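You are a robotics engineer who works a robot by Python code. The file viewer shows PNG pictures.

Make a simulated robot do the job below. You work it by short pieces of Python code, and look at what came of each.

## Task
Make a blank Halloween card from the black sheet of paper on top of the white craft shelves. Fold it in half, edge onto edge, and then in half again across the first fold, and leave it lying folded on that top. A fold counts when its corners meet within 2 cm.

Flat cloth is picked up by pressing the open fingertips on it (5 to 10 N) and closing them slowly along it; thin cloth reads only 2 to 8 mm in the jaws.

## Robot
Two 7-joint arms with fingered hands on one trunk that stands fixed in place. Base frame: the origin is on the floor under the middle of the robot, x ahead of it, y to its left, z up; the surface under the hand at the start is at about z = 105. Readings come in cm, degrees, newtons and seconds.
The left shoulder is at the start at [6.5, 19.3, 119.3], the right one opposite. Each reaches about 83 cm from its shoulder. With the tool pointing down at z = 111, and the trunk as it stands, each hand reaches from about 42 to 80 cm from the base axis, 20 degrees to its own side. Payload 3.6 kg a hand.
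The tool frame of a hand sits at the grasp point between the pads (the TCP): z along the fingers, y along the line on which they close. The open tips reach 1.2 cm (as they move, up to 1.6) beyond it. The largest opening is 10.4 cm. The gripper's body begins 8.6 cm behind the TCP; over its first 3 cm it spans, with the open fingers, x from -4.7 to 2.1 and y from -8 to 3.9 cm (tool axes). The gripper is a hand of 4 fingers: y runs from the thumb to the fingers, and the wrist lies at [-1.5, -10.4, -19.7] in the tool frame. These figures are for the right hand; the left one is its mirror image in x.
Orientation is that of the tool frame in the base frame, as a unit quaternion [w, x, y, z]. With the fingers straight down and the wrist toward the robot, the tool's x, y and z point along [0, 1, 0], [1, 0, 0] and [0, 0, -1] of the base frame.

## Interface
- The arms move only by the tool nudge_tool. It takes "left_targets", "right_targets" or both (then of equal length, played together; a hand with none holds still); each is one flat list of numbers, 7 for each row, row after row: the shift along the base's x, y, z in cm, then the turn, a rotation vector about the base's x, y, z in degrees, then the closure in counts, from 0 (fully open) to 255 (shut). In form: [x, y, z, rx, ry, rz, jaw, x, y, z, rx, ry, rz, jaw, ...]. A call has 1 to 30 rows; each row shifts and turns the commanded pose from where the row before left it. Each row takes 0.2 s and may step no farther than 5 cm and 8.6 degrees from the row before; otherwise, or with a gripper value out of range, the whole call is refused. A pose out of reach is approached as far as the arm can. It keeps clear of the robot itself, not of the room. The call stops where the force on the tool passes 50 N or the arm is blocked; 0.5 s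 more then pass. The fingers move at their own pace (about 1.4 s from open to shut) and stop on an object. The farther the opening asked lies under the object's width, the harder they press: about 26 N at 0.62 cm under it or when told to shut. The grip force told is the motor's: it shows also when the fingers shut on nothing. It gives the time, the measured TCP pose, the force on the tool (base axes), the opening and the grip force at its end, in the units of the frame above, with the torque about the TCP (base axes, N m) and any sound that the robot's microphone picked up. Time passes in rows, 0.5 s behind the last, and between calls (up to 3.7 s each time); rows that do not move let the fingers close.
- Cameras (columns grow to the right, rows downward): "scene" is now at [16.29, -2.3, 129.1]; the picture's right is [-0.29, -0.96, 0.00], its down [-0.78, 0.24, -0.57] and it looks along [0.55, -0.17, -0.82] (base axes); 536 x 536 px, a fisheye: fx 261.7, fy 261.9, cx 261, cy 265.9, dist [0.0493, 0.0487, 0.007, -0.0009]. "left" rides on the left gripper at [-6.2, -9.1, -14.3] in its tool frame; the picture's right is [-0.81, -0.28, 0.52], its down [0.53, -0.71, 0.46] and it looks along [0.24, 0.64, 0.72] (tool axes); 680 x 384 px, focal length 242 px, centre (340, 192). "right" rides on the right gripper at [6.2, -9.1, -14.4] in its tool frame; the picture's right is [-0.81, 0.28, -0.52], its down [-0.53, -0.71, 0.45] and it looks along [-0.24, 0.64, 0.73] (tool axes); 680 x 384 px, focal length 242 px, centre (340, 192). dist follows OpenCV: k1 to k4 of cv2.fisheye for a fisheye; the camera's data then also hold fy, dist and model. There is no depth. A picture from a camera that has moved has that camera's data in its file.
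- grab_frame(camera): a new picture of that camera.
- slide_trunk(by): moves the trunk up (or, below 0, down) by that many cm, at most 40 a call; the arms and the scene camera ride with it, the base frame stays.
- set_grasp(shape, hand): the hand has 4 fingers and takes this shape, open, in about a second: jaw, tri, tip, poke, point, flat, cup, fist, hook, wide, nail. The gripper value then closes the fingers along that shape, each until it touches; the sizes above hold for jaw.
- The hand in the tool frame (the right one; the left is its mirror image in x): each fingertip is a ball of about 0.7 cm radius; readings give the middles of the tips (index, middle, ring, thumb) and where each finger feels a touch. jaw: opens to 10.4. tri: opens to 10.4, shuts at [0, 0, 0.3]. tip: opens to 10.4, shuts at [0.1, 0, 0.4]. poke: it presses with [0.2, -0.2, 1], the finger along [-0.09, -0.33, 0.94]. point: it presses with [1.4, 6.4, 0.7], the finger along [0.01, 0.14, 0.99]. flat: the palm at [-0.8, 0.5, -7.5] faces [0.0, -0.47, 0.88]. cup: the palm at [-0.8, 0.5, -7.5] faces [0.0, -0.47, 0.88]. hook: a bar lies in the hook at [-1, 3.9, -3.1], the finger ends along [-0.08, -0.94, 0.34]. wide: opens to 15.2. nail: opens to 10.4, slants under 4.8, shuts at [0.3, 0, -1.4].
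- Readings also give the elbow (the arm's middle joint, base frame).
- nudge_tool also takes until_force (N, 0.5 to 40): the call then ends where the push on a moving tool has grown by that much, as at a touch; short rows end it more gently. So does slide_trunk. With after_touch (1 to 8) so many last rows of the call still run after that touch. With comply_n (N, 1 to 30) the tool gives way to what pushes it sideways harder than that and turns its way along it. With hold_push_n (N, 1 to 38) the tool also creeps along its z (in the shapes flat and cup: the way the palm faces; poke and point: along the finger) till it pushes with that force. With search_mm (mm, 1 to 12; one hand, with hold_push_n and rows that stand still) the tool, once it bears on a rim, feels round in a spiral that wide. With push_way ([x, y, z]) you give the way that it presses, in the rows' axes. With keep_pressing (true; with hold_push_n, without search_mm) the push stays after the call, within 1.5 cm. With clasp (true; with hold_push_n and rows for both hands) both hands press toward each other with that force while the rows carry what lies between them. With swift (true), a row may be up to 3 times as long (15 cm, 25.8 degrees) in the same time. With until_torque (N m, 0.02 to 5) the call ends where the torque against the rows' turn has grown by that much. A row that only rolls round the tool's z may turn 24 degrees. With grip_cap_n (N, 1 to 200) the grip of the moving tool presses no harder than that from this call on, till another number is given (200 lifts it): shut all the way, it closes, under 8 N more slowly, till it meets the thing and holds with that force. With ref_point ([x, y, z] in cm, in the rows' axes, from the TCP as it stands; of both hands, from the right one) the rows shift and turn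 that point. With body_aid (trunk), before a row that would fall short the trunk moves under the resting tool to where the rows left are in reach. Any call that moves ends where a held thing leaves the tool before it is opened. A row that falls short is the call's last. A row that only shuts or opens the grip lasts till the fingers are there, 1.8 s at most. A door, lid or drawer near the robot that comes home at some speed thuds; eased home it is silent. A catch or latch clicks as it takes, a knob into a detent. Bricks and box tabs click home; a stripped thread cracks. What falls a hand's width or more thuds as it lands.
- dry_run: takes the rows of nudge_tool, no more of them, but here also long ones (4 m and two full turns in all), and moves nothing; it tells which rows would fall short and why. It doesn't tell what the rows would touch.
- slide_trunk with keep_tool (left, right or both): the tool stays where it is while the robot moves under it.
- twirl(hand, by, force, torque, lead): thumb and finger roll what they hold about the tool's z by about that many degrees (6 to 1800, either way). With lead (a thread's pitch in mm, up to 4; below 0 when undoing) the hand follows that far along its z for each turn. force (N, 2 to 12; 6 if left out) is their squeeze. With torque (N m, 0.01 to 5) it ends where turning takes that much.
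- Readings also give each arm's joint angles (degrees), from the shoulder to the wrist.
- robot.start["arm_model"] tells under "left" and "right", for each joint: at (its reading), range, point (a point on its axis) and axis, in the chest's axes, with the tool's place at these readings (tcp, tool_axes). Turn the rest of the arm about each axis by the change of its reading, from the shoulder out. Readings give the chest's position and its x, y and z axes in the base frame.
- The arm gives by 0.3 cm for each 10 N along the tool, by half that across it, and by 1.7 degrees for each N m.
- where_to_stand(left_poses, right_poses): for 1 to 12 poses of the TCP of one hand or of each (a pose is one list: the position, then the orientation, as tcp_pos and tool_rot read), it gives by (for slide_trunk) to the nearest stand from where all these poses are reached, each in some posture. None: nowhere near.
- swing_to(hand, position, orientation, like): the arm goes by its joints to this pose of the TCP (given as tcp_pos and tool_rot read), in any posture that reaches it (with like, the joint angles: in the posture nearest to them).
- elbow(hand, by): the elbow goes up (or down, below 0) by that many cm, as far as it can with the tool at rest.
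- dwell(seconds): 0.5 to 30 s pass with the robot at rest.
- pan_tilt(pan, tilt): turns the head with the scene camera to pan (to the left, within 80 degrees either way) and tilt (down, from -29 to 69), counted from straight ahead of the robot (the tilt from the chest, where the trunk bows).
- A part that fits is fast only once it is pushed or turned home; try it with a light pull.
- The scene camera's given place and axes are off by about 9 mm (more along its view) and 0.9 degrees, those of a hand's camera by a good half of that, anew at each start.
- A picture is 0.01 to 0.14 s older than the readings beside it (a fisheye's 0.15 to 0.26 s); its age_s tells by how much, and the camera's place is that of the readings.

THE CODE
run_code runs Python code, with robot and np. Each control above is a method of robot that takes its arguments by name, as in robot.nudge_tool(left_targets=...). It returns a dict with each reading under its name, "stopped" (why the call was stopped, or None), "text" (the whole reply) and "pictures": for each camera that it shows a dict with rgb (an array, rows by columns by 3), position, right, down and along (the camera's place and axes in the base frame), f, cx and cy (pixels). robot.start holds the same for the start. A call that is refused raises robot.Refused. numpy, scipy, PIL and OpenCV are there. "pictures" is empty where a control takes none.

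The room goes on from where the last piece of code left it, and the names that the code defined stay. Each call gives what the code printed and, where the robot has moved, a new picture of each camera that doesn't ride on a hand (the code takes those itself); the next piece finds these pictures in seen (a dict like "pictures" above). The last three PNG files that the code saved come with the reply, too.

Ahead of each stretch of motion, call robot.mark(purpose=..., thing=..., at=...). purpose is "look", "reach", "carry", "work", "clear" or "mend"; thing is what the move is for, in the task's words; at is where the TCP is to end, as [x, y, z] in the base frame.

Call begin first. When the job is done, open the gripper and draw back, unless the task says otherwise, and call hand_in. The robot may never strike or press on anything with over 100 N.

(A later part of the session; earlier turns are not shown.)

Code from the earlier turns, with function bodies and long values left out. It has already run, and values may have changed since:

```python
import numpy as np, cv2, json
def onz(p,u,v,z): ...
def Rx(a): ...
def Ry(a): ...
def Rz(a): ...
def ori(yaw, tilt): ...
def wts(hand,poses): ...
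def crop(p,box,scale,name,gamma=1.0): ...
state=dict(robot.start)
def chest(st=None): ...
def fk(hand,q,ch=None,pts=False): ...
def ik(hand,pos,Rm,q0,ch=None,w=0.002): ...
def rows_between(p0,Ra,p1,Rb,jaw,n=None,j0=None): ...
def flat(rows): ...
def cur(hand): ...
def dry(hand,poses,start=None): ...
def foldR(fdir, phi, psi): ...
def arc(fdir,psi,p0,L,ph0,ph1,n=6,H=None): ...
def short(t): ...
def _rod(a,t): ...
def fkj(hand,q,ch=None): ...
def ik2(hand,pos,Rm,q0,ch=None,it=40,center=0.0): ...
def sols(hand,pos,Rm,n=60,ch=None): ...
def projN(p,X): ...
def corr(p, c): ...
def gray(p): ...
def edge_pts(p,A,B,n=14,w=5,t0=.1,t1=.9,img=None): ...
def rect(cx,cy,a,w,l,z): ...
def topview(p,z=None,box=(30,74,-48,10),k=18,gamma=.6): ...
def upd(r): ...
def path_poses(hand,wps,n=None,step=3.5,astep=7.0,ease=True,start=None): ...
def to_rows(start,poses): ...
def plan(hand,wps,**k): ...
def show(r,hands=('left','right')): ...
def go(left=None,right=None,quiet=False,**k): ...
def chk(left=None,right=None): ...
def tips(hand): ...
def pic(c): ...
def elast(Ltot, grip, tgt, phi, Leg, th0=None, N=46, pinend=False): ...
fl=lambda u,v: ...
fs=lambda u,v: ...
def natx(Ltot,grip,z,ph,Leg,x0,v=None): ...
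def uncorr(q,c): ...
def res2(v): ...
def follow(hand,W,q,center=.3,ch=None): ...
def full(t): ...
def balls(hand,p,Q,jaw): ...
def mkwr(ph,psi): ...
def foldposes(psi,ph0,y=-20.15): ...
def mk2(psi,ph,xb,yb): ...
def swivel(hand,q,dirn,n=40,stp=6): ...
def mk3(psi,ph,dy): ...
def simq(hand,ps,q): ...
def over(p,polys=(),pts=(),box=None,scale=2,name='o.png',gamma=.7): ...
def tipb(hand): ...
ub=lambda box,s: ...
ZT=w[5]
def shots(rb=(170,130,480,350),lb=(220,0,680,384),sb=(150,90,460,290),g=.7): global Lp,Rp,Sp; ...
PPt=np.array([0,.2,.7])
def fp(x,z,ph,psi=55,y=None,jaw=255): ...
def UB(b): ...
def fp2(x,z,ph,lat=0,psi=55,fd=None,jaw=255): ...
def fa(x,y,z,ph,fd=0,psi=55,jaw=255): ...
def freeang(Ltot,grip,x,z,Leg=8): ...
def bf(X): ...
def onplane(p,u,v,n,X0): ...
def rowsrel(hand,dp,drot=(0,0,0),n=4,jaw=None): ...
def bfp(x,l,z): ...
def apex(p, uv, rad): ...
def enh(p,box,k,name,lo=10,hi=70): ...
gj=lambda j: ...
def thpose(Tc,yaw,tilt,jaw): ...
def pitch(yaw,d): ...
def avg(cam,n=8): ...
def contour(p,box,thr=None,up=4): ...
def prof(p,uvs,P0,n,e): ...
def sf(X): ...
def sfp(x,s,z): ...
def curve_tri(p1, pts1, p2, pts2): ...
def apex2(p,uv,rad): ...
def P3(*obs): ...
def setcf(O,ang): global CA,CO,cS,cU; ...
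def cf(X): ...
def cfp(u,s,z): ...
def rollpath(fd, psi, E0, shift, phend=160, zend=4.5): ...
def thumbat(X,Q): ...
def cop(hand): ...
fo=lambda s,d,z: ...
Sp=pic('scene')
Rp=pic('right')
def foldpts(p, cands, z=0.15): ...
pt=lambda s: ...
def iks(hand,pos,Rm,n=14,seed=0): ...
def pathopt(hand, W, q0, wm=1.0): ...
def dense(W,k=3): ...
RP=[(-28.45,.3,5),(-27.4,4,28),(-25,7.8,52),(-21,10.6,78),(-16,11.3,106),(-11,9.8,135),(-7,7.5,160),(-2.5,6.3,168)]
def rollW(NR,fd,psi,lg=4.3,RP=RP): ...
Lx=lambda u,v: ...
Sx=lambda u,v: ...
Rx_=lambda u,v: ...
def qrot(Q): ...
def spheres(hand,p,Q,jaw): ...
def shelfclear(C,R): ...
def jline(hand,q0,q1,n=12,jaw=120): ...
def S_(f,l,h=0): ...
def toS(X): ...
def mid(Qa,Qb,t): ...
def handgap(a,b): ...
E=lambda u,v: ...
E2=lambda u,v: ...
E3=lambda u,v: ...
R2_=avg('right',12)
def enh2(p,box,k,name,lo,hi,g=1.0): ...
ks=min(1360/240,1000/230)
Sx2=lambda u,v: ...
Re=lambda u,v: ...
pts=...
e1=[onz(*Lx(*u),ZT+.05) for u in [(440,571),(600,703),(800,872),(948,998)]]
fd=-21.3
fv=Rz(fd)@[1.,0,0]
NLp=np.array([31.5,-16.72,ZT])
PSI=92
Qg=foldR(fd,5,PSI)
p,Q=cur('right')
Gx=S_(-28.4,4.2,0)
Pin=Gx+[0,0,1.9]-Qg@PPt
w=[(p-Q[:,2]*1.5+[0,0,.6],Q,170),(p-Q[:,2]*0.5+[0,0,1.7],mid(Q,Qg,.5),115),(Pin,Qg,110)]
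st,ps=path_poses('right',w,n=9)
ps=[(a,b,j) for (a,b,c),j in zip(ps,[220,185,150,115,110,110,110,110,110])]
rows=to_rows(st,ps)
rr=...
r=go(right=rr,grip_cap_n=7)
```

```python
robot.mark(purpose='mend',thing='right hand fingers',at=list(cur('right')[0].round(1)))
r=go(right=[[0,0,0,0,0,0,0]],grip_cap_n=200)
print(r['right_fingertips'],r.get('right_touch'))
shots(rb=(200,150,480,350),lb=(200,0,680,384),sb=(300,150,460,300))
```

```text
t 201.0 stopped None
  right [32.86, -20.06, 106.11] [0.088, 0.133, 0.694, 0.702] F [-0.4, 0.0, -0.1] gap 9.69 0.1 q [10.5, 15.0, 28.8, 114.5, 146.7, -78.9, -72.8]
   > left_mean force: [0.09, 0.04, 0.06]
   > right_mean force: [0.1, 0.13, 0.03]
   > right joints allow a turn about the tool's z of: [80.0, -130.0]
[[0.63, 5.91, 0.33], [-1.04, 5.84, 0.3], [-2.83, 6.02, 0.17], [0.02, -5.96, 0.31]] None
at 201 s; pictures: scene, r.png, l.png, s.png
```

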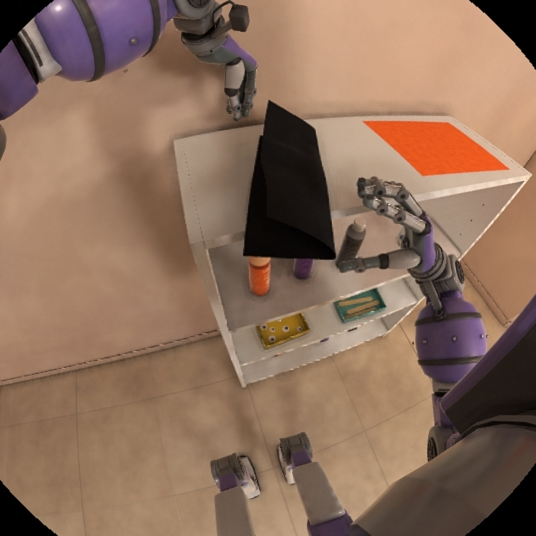

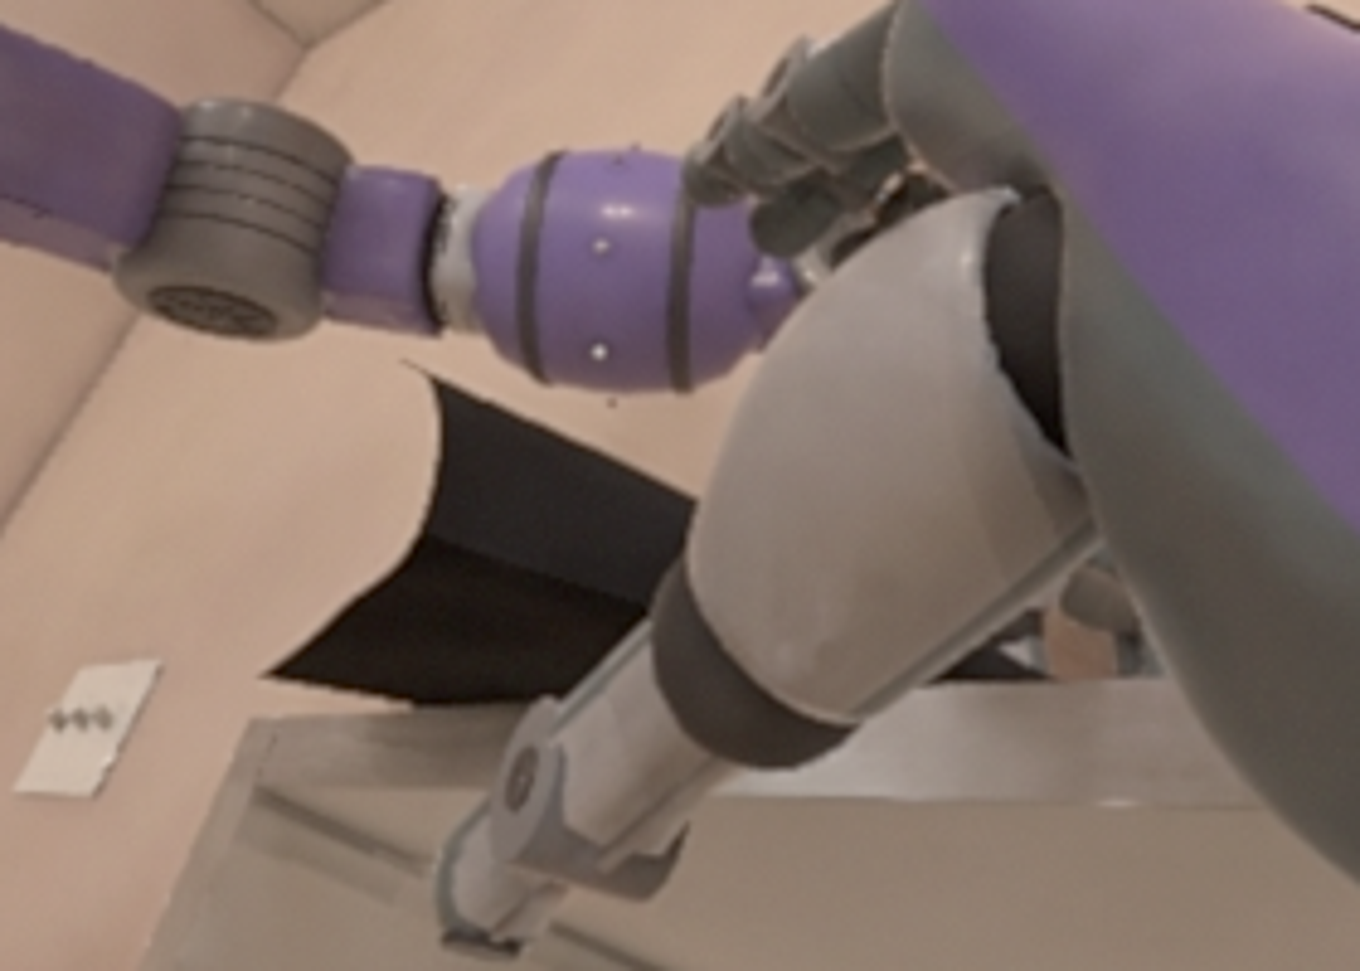

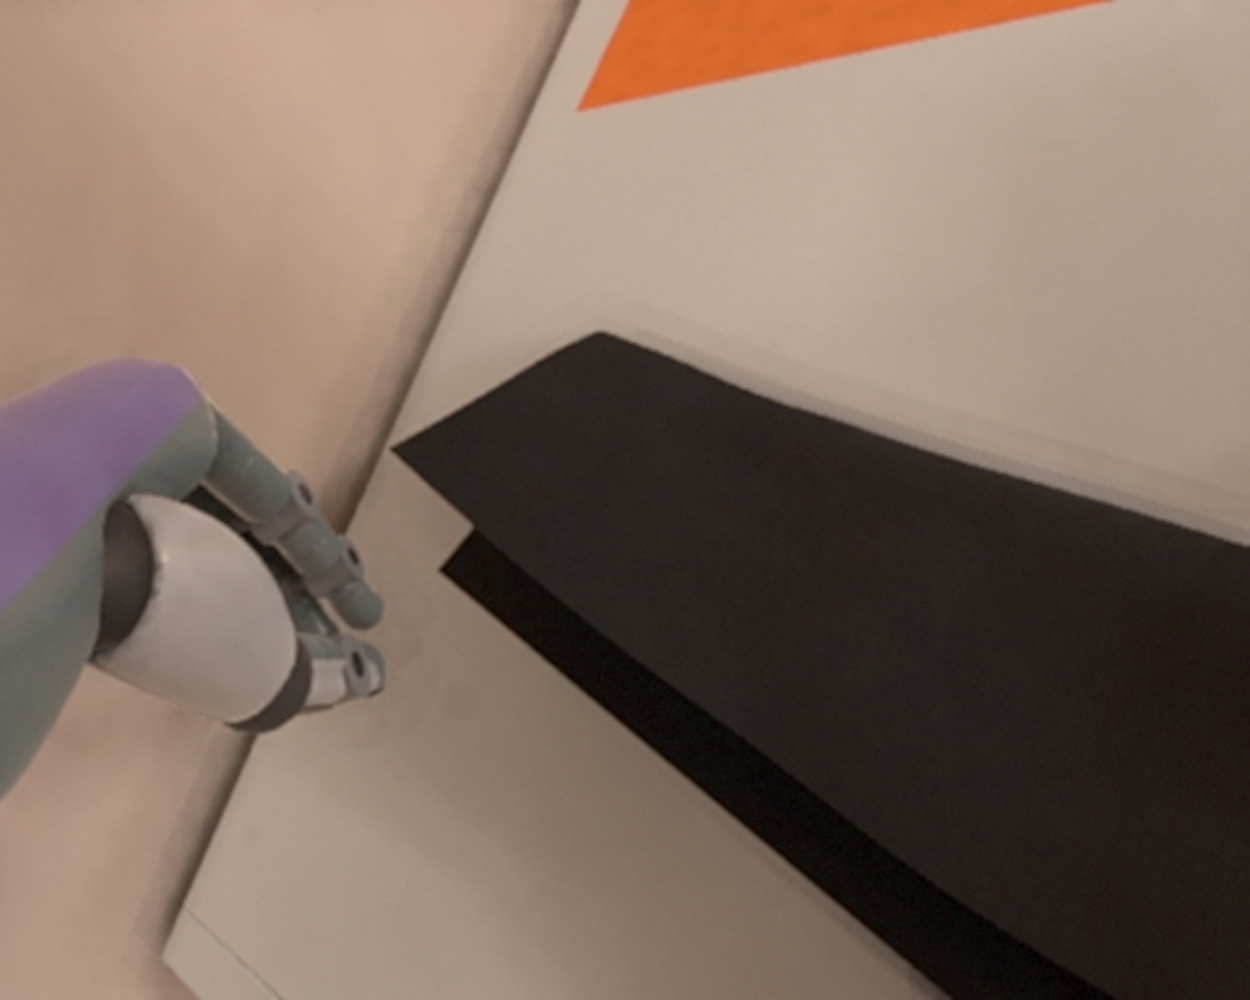

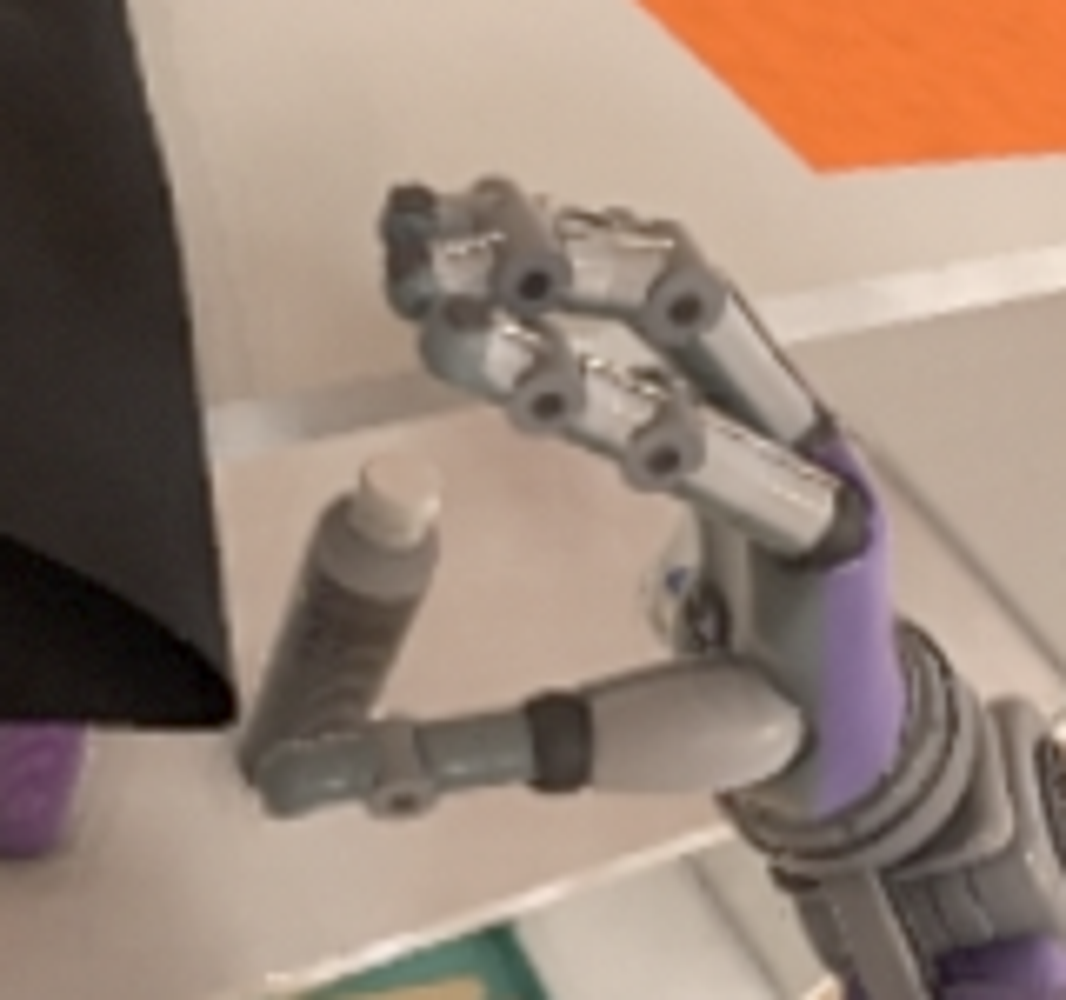

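```python
p,Q=cur('right')
Pin=Gx+[0,0,1.9]-Qg@PPt; Pcl=Gx+[0,0,0.05]-Qg@PPt
st,ps=path_poses('right',[(Pin,Qg,110)],n=4)
ps=[(a,b,j) for (a,b,c),j in zip(ps,[35,70,100,110])]
for u,j in ((.25,145),(.5,180),(.75,215),(1,250)): ps.append((Pin+(Pcl-Pin)*u,Qg,j))
rows=to_rows(st,ps); print(full(chk(right=rows)))
robot.mark(purpose='reach',thing='black sheet of paper',at=list(Pcl.round(1)))
r=go(right=rows); print(r['right_fingertips'],r.get('right_touch'))
shots(rb=(200,150,480,350),lb=(200,0,680,384),sb=(200,70,440,300))
```

```text
every row is in reach
t 205.2 stopped None
  right [34.61, -14.22, 104.79] [0.087, 0.149, 0.688, 0.705] F [0.7, 0.1, 0.4] gap 1.86 0.1 q [10.9, 9.4, 20.4, 117.1, 139.3, -73.4, -76.6]
   > right joints allow a turn about the tool's z of: [70.0, -140.0]
[[0.57, 1.29, 0.35], [-1.1, 1.48, 0.39], [-2.84, 1.15, 0.03], [0.01, -2.01, 0.33]] None
at 205 s; pictures: scene, r.png, l.png, s.png
```

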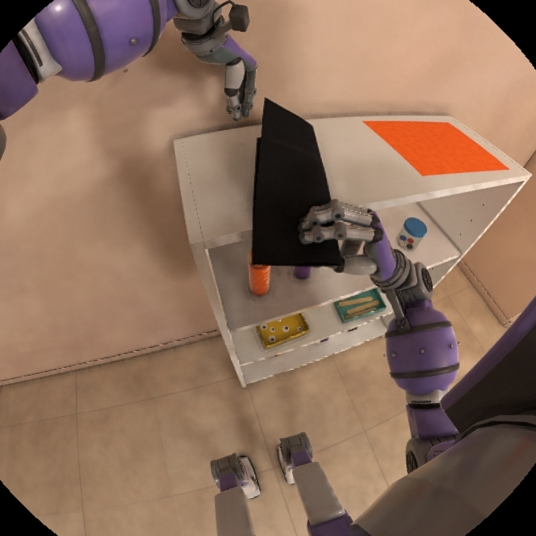

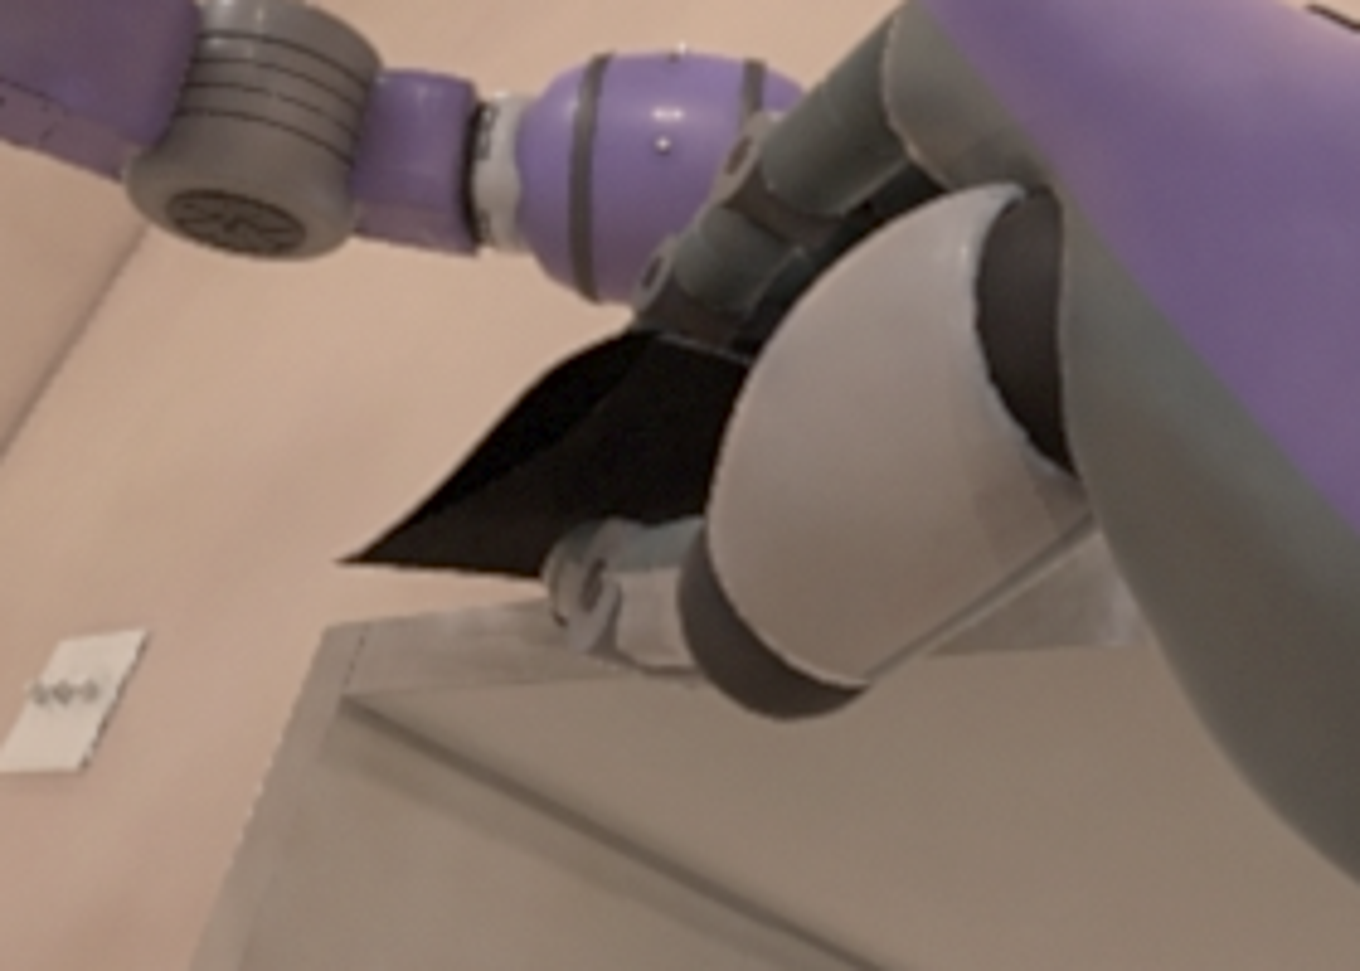

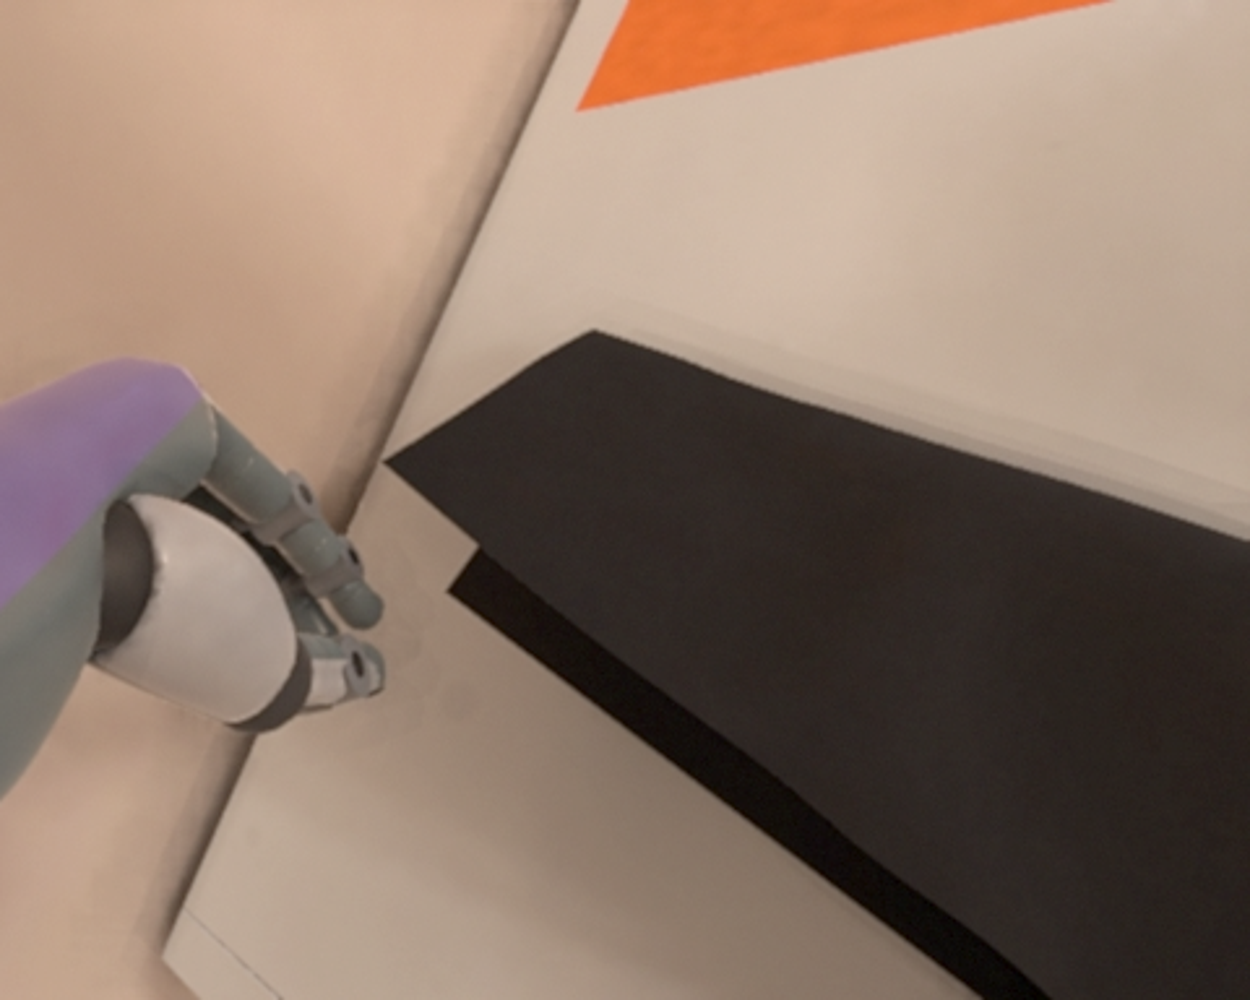

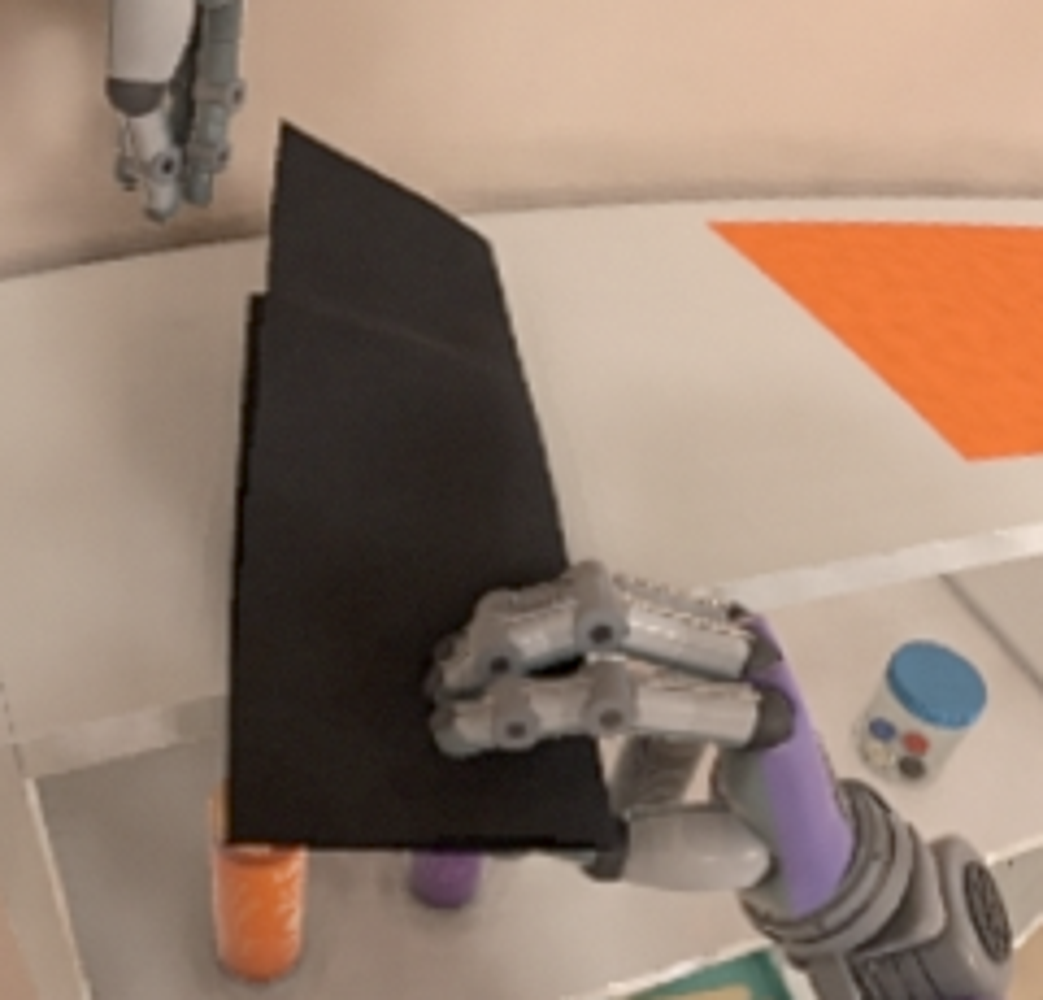

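```python
r=go(right=[[0,0,0,0,0,0,255]],grip_cap_n=6); print(r['right_fingertips'],r.get('right_touch'))
shots(rb=(200,150,480,350),lb=(200,0,680,384),sb=(200,70,440,300))
```

```text
t 208.5 stopped None
  right [34.59, -14.2, 104.81] [0.089, 0.149, 0.688, 0.704] F [-0.8, 0.7, 1.1] gap 0.0 5.8 q [10.9, 9.4, 20.4, 117.1, 139.3, -73.4, -76.6]
   > left_mean force: [0.02, 0.26, -0.02]
   > right_mean force: [-0.76, 0.2, 0.75]
   > right joints allow a turn about the tool's z of: [70.0, -140.0]
[[0.6, 0.46, 0.37], [-0.98, 0.38, 0.34], [-2.69, 0.25, 0.1], [0.07, -1.05, 0.31]] None
at 208 s; pictures: scene, r.png, l.png, s.png
```

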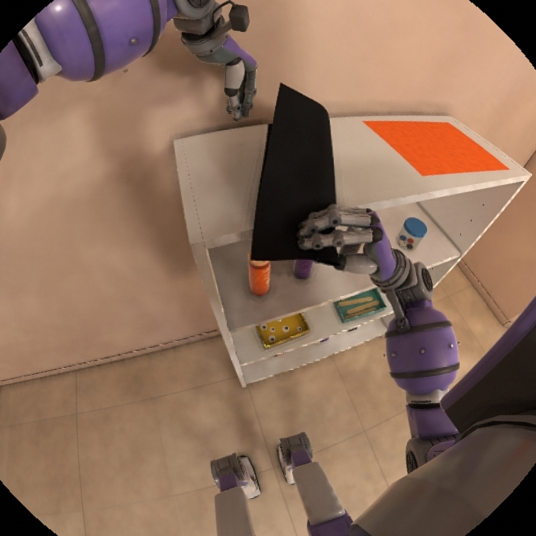

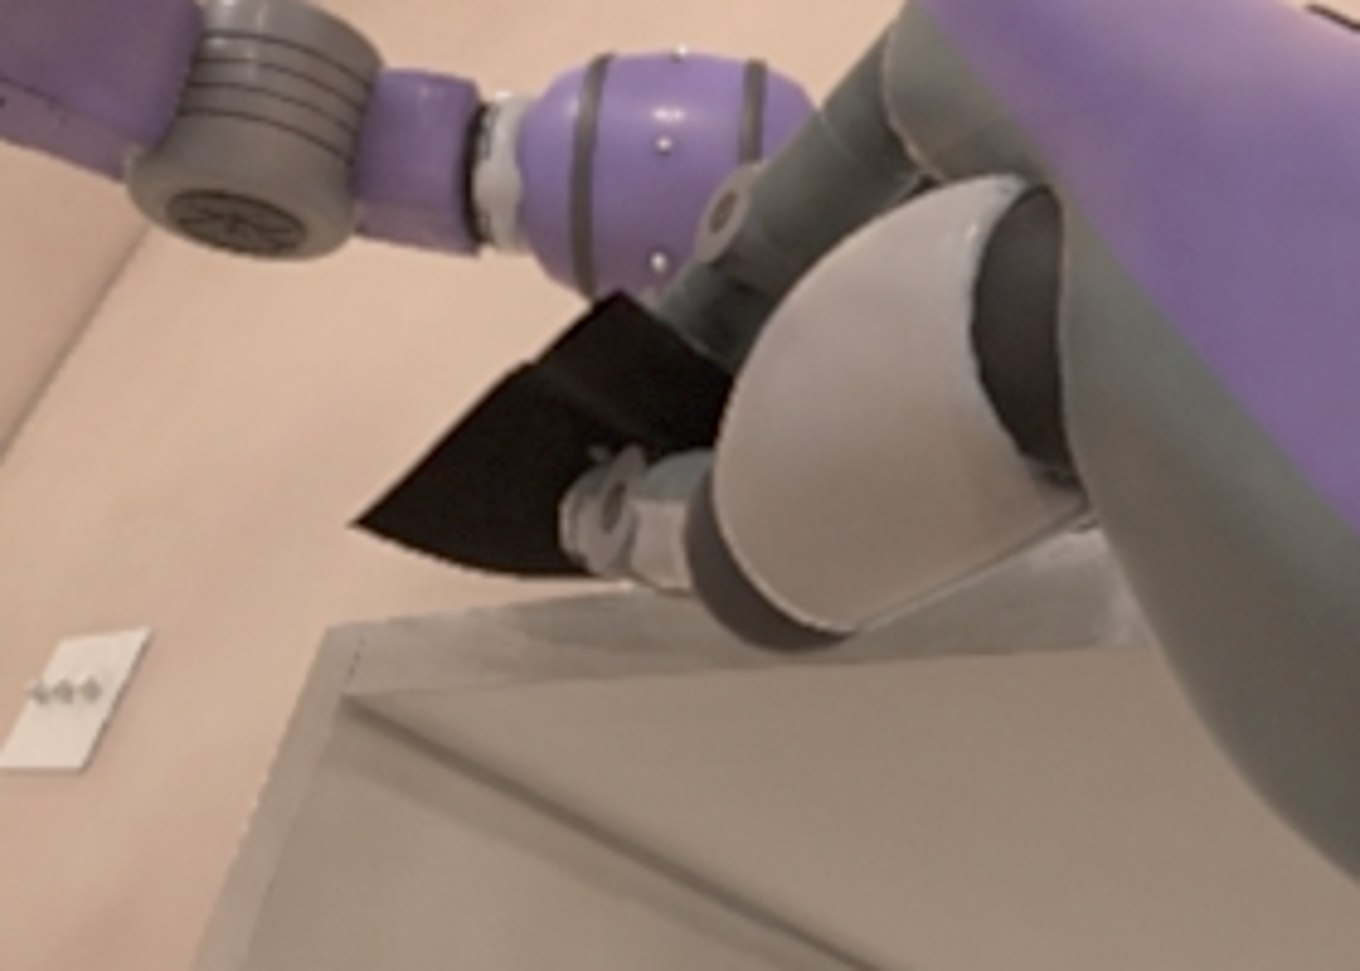

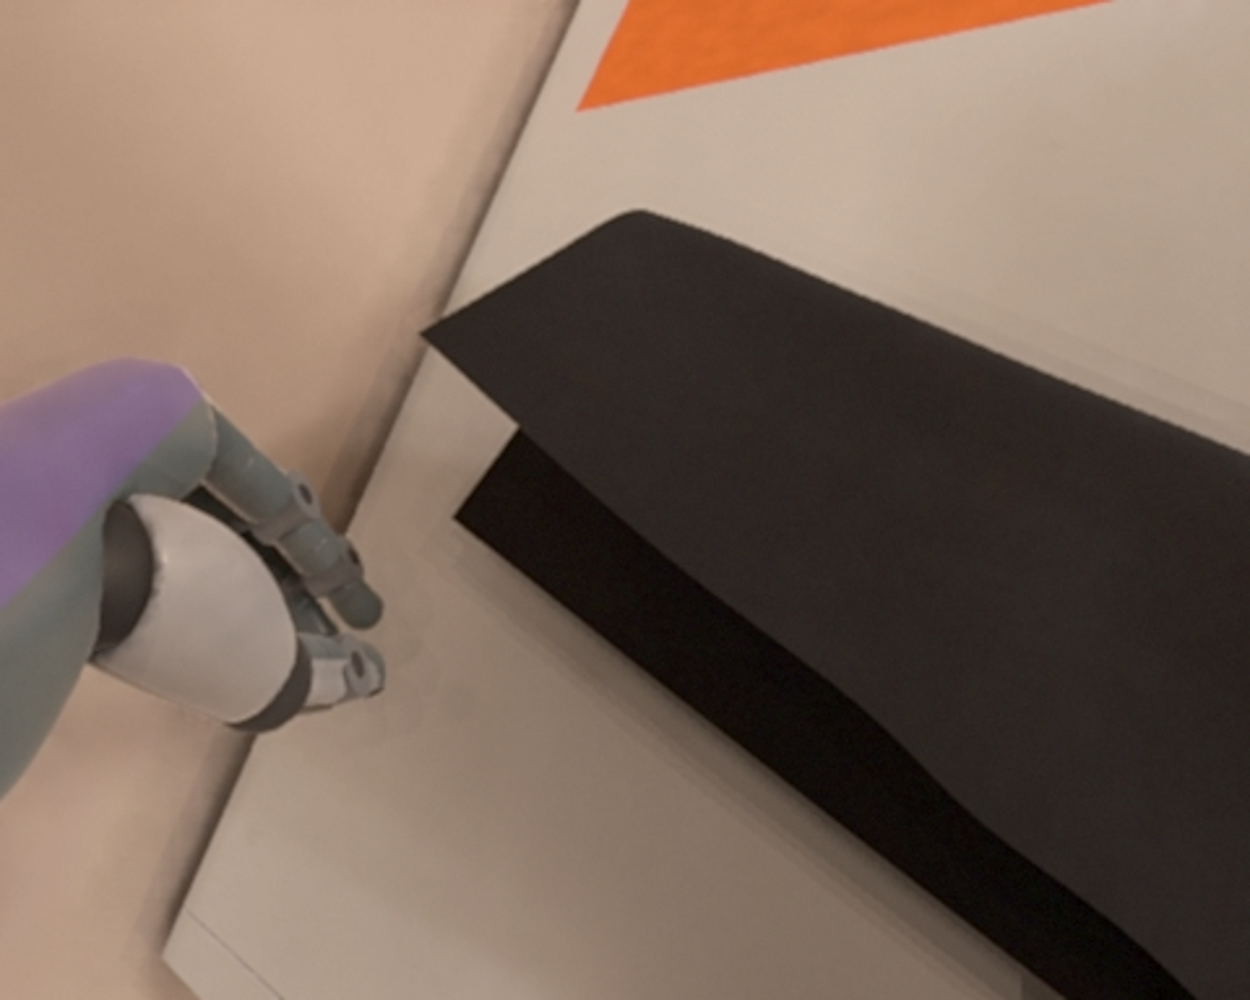

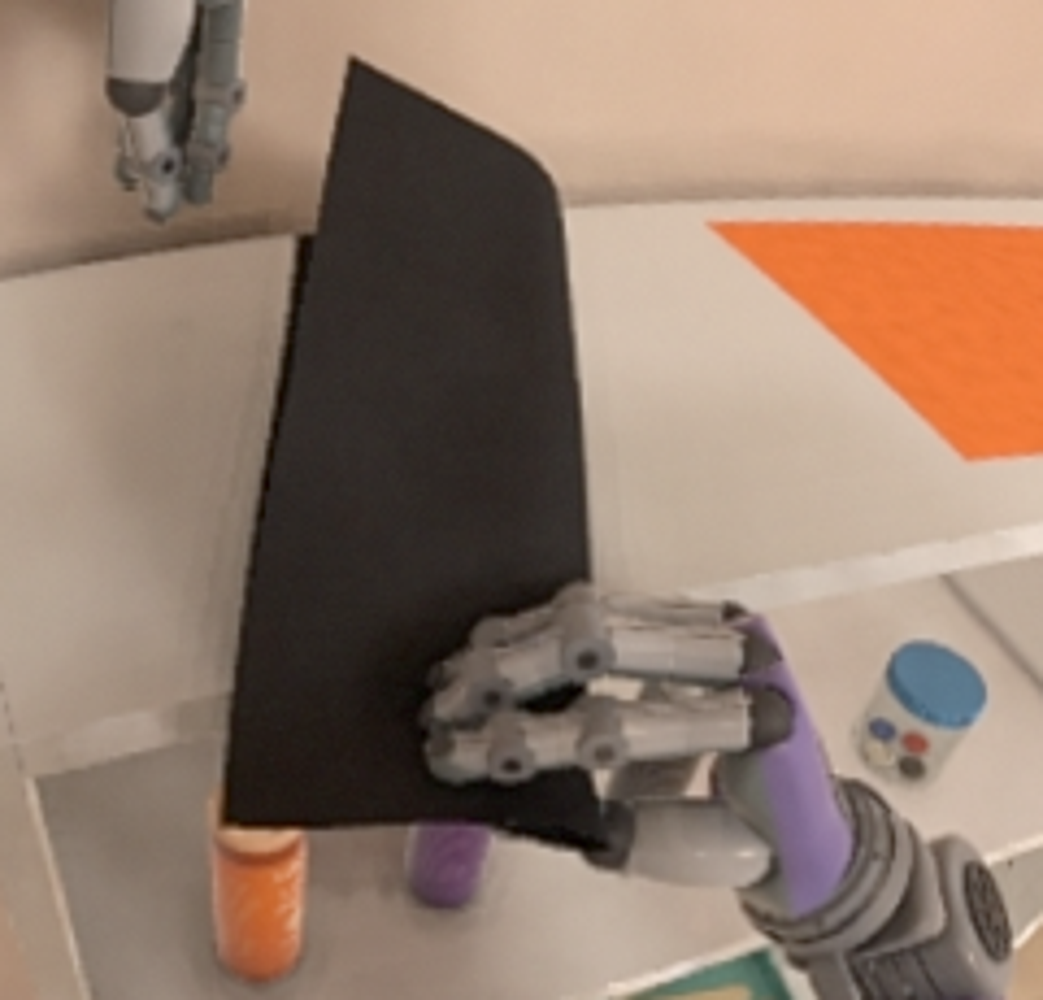

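```python
Rx2=lambda u,v:(Rp,200+(u+.5)/(1360/280)-.5,150+(v+.5)/(1360/280)-.5)
pts=dict(FL=(Rx2(347,523),Sx2(222,823)),NL=(Rx2(617,288),Sx2(603,851)),FRtop=(Lx(419,334),Sx2(350,55)),FRbot=(Lx(453,516),Sx2(297,236)),NR=(Lx(648,211),Sx2(556,190)))
X_={}
for nm,o in pts.items():
    X,e=P3(*o); X_[nm]=X; print(nm,X,e,toS(X))
print(np.degrees(np.arctan2(*(X_['FRbot']-X_['FL'])[1::-1])),np.degrees(np.arctan2(*(X_['NR']-X_['NL'])[1::-1])))
p,Q=cur('right'); print('tool coords',{k:(Q.T@(v-p)).round(2) for k,v in X_.items()})
```

```text
FL [ 34.52  -6.76 104.37] [0.05, 0.05] [-31.29  10.38  -0.4 ]
NL [ 30.65 -16.88 104.  ] [0.08, 0.08] [-31.22  -0.46  -0.77]
FRtop [ 59.59 -19.46 116.46] [0.07, 0.07] [-3.31  7.65 11.69]
FRbot [ 62.39 -18.39 107.71] [0.04, 0.04] [-1.09  9.66  2.94]
NR [ 57.76 -28.45 110.9 ] [0.08, 0.08] [-1.75 -1.39  6.13]
-22.656265009778522 -23.110726091351747
tool coords {'FL': array([ 2.49, -0.72,  6.99]), 'NL': array([ 2.75, -1.02, -3.85]), 'FRtop': array([-24.21,  13.79,   3.45]), 'FRbot': array([-27.26,   5.27,   5.32]), 'NR': array([-25.96,   8.44,  -5.69])}
at 208 s; pictures: none, as the robot has not moved
```

```python
PPg=np.array([0,-.35,.7]); PSI=92+1.5
fd=-13; fv=Rz(fd)@[1.,0,0]; lv=Rz(fd)@[0,1.,0]; NR=np.array([60,-26.5,ZT])
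Qg=foldR(fd,15,PSI); Pg=S_(-27.8,4.55,1.1)-Qg@PPg
st,psR=path_poses('right',[(Pg,Qg,255)],n=6)
pL,QL0=cur('left'); QL=ori(fd,0); PL=S_(-6.5,0.3,12.5)
stL,psL=path_poses('left',[(pL+[-1,0.5,7],ori(-38,0),250),(PL+[1,4,1.5],ori(-20,0),250),(PL,QL,250)],n=8)
psR=[(st[0],st[1],255)]*2+psR
rowsL=to_rows(stL,psL); rowsR=to_rows(st,psR)
print(np.array([x[0] for x in psL]).round(1)); print(chk(left=rowsL,right=rowsR)[:600]); print([handgap(a,b)[0] for a,b in zip(psL,psR)])
print(full(dry('left',[(PL,QL),(S_(-6.5,.3,-.5),QL)])),full(dry('left',[(PL,QL),(S_(-5.5,.3,-.5),QL),(S_(-16,.3,-.5),QL)])))
print(pathopt('left',dense([cur('left'),(PL,QL),(S_(-5.5,.3,1.4),QL)],4),state['left_joint angles'])[-1])
```

```text
[[ 62.  -12.7 113.8]
 [ 61.6 -12.6 116.7]
 [ 61.  -12.6 118.1]
 [ 59.1 -14.3 118.5]
 [ 56.6 -17.5 118.7]
 [ 54.8 -20.5 118.8]
 [ 54.1 -22.9 118.2]
 [ 53.7 -24.7 117.3]]
left hand would fall short: row 8 (row 8: the arm would meet the robot's body; short by 0.7 cm and 1.0 degrees; no clear posture reaches the last pose from here; it does with the tool turned by [-3.0, -15.0, 0.0] degrees about the base axes; with body_aid the robot looks for a place from which the rows are in reach)
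left fingertips at the last pose, as now bent (base frame): [[54.4, -25.5, 116.9], [54.8, -23.8, 116.9], [55.2, -22.2, 117.2], [52.9, -24.5, 117.0]]
right fingertips at the last pose, as now bent (base frame): [[33.5, -16.0, 106.7], [35.0, -16.3, 106.2], [36.6, -16.9, 105.7], [33.6
[np.float64(22.2), np.float64(24.3), np.float64(24.3), np.float64(22.4), np.float64(19.9), np.float64(18.1), np.float64(17.0), np.float64(16.2)]
left hand would fall short: row 1, 2 (row 1: the arm would meet the robot's body; short by 0.8 cm and 2.0 degrees; another posture of the arm reaches the last pose; with body_aid the robot looks for a place from which the rows are in reach) left hand would fall short: row 1, 2 (row 1: the arm would meet the robot's body; short by 0.8 cm and 2.0 degrees; another posture of the arm reaches the last pose; with body_aid the robot looks for a place from which the rows are in reach)
(array([ 126.56,  -20.09,  -91.58,   54.01, -112.  ,   74.43, -114.71]), np.float64(0.022836194469509907), np.float64(2.907995176784169), array([[  6.41,  12.42, 119.36],
       [  6.41,  19.22, 119.36],
       [ 15.05,  16.  , 120.98],
       [ 34.24,   5.77, 124.5 ],
       [ 39.51,  -2.3 , 125.33],
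       [ 44.86, -21.13, 125.89],
       [ 48.09, -21.88, 121.5 ]]))
at 208 s; pictures: scene
```

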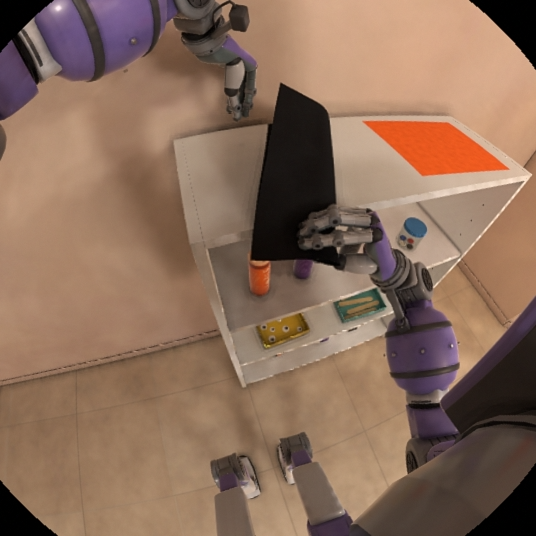

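```python
fd=-3; fv=Rz(fd)@[1.,0,0]; lv=Rz(fd)@[0,1.,0]; NR=np.array([61.2,-21.0,ZT])
Qg=foldR(fd,15,PSI); Pg=S_(-27.8,4.55,1.1)-Qg@PPg
st,psR=path_poses('right',[(Pg,Qg,255)],n=6)
QL=ori(fd,0); PL=S_(-6.0,0.3,13.5)
stL,psL=path_poses('left',[(pL+[-.5,1,7],ori(-36,0),250),(PL+[2,3,1.5],ori(-15,0),250),(PL,QL,250)],n=8)
psR=[(st[0],st[1],255)]*2+psR
rowsL=to_rows(stL,psL); rowsR=to_rows(st,psR)
print(Pg,np.array([x[0] for x in psL]).round(1),np.linalg.norm(np.array(rowsL)[:,3:6],axis=1).round(1)); print(chk(left=rowsL,right=rowsR)[:300]); print([handgap(a,b)[0] for a,b in zip(psL,psR)])
print(full(dry('left',[(PL,QL),(S_(-5.5,.3,-.5),QL),(S_(-16,.3,-.5),QL)])))
print(shelfclear(*spheres('right',Pg,Qg,255)),handgap((S_(-15,.3,1.4),QL,0),(Pg,Qg,255)))
W=[(S_(gx+.7,4.55,z)-foldR(fd,ph,PSI)@PPg,foldR(fd,ph,PSI)) for gx,z,ph in [(-28.5,1.1,15)]+RP[1:]]
print(full(dry('right',dense(W,2))))
```

```text
[ 33.77 -15.71 106.2 ] [[ 62.1 -12.4 113.8]
 [ 61.9 -12.1 116.8]
 [ 61.4 -12.2 118.4]
 [ 60.  -13.7 119.2]
 [ 58.2 -16.  119.7]
 [ 56.9 -17.9 119.7]
 [ 55.9 -19.3 119.1]
 [ 55.2 -20.4 118.3]] [2.5 3.3 4.8 7.  7.  6.6 5.7 4.3]
every row is in reach
left fingertips at the last pose, as now bent (base frame): [[56.0, -21.0, 117.9], [56.1, -19.3, 117.9], [56.2, -17.6, 118.3], [54.4, -20.3, 118.0]]
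right fingertips at the last pose, as now bent (base frame): [[33.3, -15.3, 106.7], [34.8, -15.3, 106.2], [36.4, -15.6, 105.7], [
[np.float64(22.3), np.float64(24.5), np.float64(24.8), np.float64(23.5), np.float64(21.7), np.float64(20.0), np.float64(18.5), np.float64(17.2)]
every row is in reach
(np.float64(0.6548566637627076), 16) (np.float64(0.3), (np.int64(13), np.int64(10)))
every row is in reach
at 208 s; pictures: scene
```

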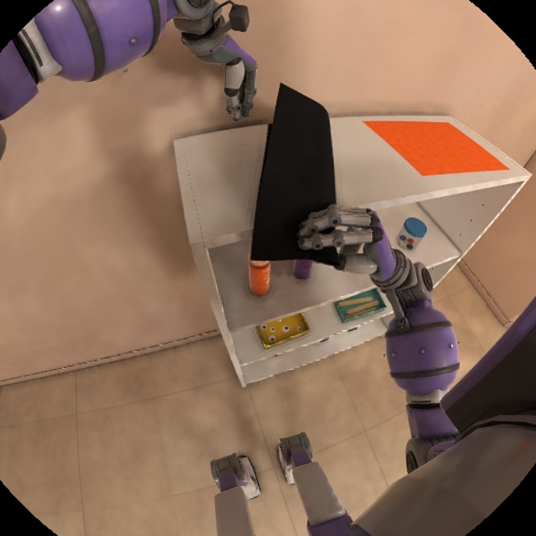

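```python
fd=-5; fv=Rz(fd)@[1.,0,0]; lv=Rz(fd)@[0,1.,0]; NR=np.array([60.3,-22.0,ZT])
Qg=foldR(fd,15,PSI); Pg=S_(-27.8,4.55,1.1)-Qg@PPg
st,psR=path_poses('right',[(Pg,Qg,255)],n=6)
QL=ori(fd,0); PL=S_(-6.0,0.3,13.5)
stL,psL=path_poses('left',[(pL+[-.5,1,7],ori(-36,0),250),(PL+[2,3,1.5],ori(-16,0),250),(PL,QL,250)],n=8)
psR=[(st[0],st[1],255)]*2+psR
rowsL=to_rows(stL,psL); rowsR=to_rows(st,psR)
t=full(chk(left=rowsL,right=rowsR)); print(Pg,t,shelfclear(*spheres('right',Pg,Qg,255)))
W=[(S_(gx+.7,4.55,z)-foldR(fd,ph,PSI)@PPg,foldR(fd,ph,PSI)) for gx,z,ph in [(-28.5,1.1,15)]+RP[1:]]
t2=full(dry('right',dense(W,2))); t3=full(dry('left',[(PL,QL),(S_(-5.5,.3,-.5),QL),(S_(-15,.3,-.5),QL)])); print(t2,t3)
if all(x.startswith('every') for x in (t,t2,t3)):
    robot.mark(purpose='carry',thing='black sheet of paper',at=list(Pg.round(1)))
    r=go(left=rowsL,right=rowsR)
    shots(rb=(200,150,480,350),lb=(200,0,680,384),sb=(200,40,440,300))
```

```text
[ 33.07 -15.75 106.2 ] every row is in reach (np.float64(1.7543775924161693), 16)
every row is in reach every row is in reach
t 210.6 stopped None
  left [54.42, -21.28, 118.38] [-0.001, 0.736, 0.677, 0.002] F [-0.3, 0.1, 0.9] gap 0.11 0.1 q [145.2, -18.2, -94.2, 50.3, -93.7, 81.3, -115.1]
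  right [33.1, -15.78, 106.11] [-0.081, 0.102, 0.695, 0.707] F [-0.1, -0.2, 1.2] gap 0.0 6.3 q [14.4, 18.7, 17.8, 113.3, 146.4, -76.9, -60.7]
   > left joints allow a turn about the tool's z of: [50.0, 0.0]
   > right joints allow a turn about the tool's z of: [230.0, -130.0]
at 211 s; pictures: scene, r.png, l.png, s.png
```

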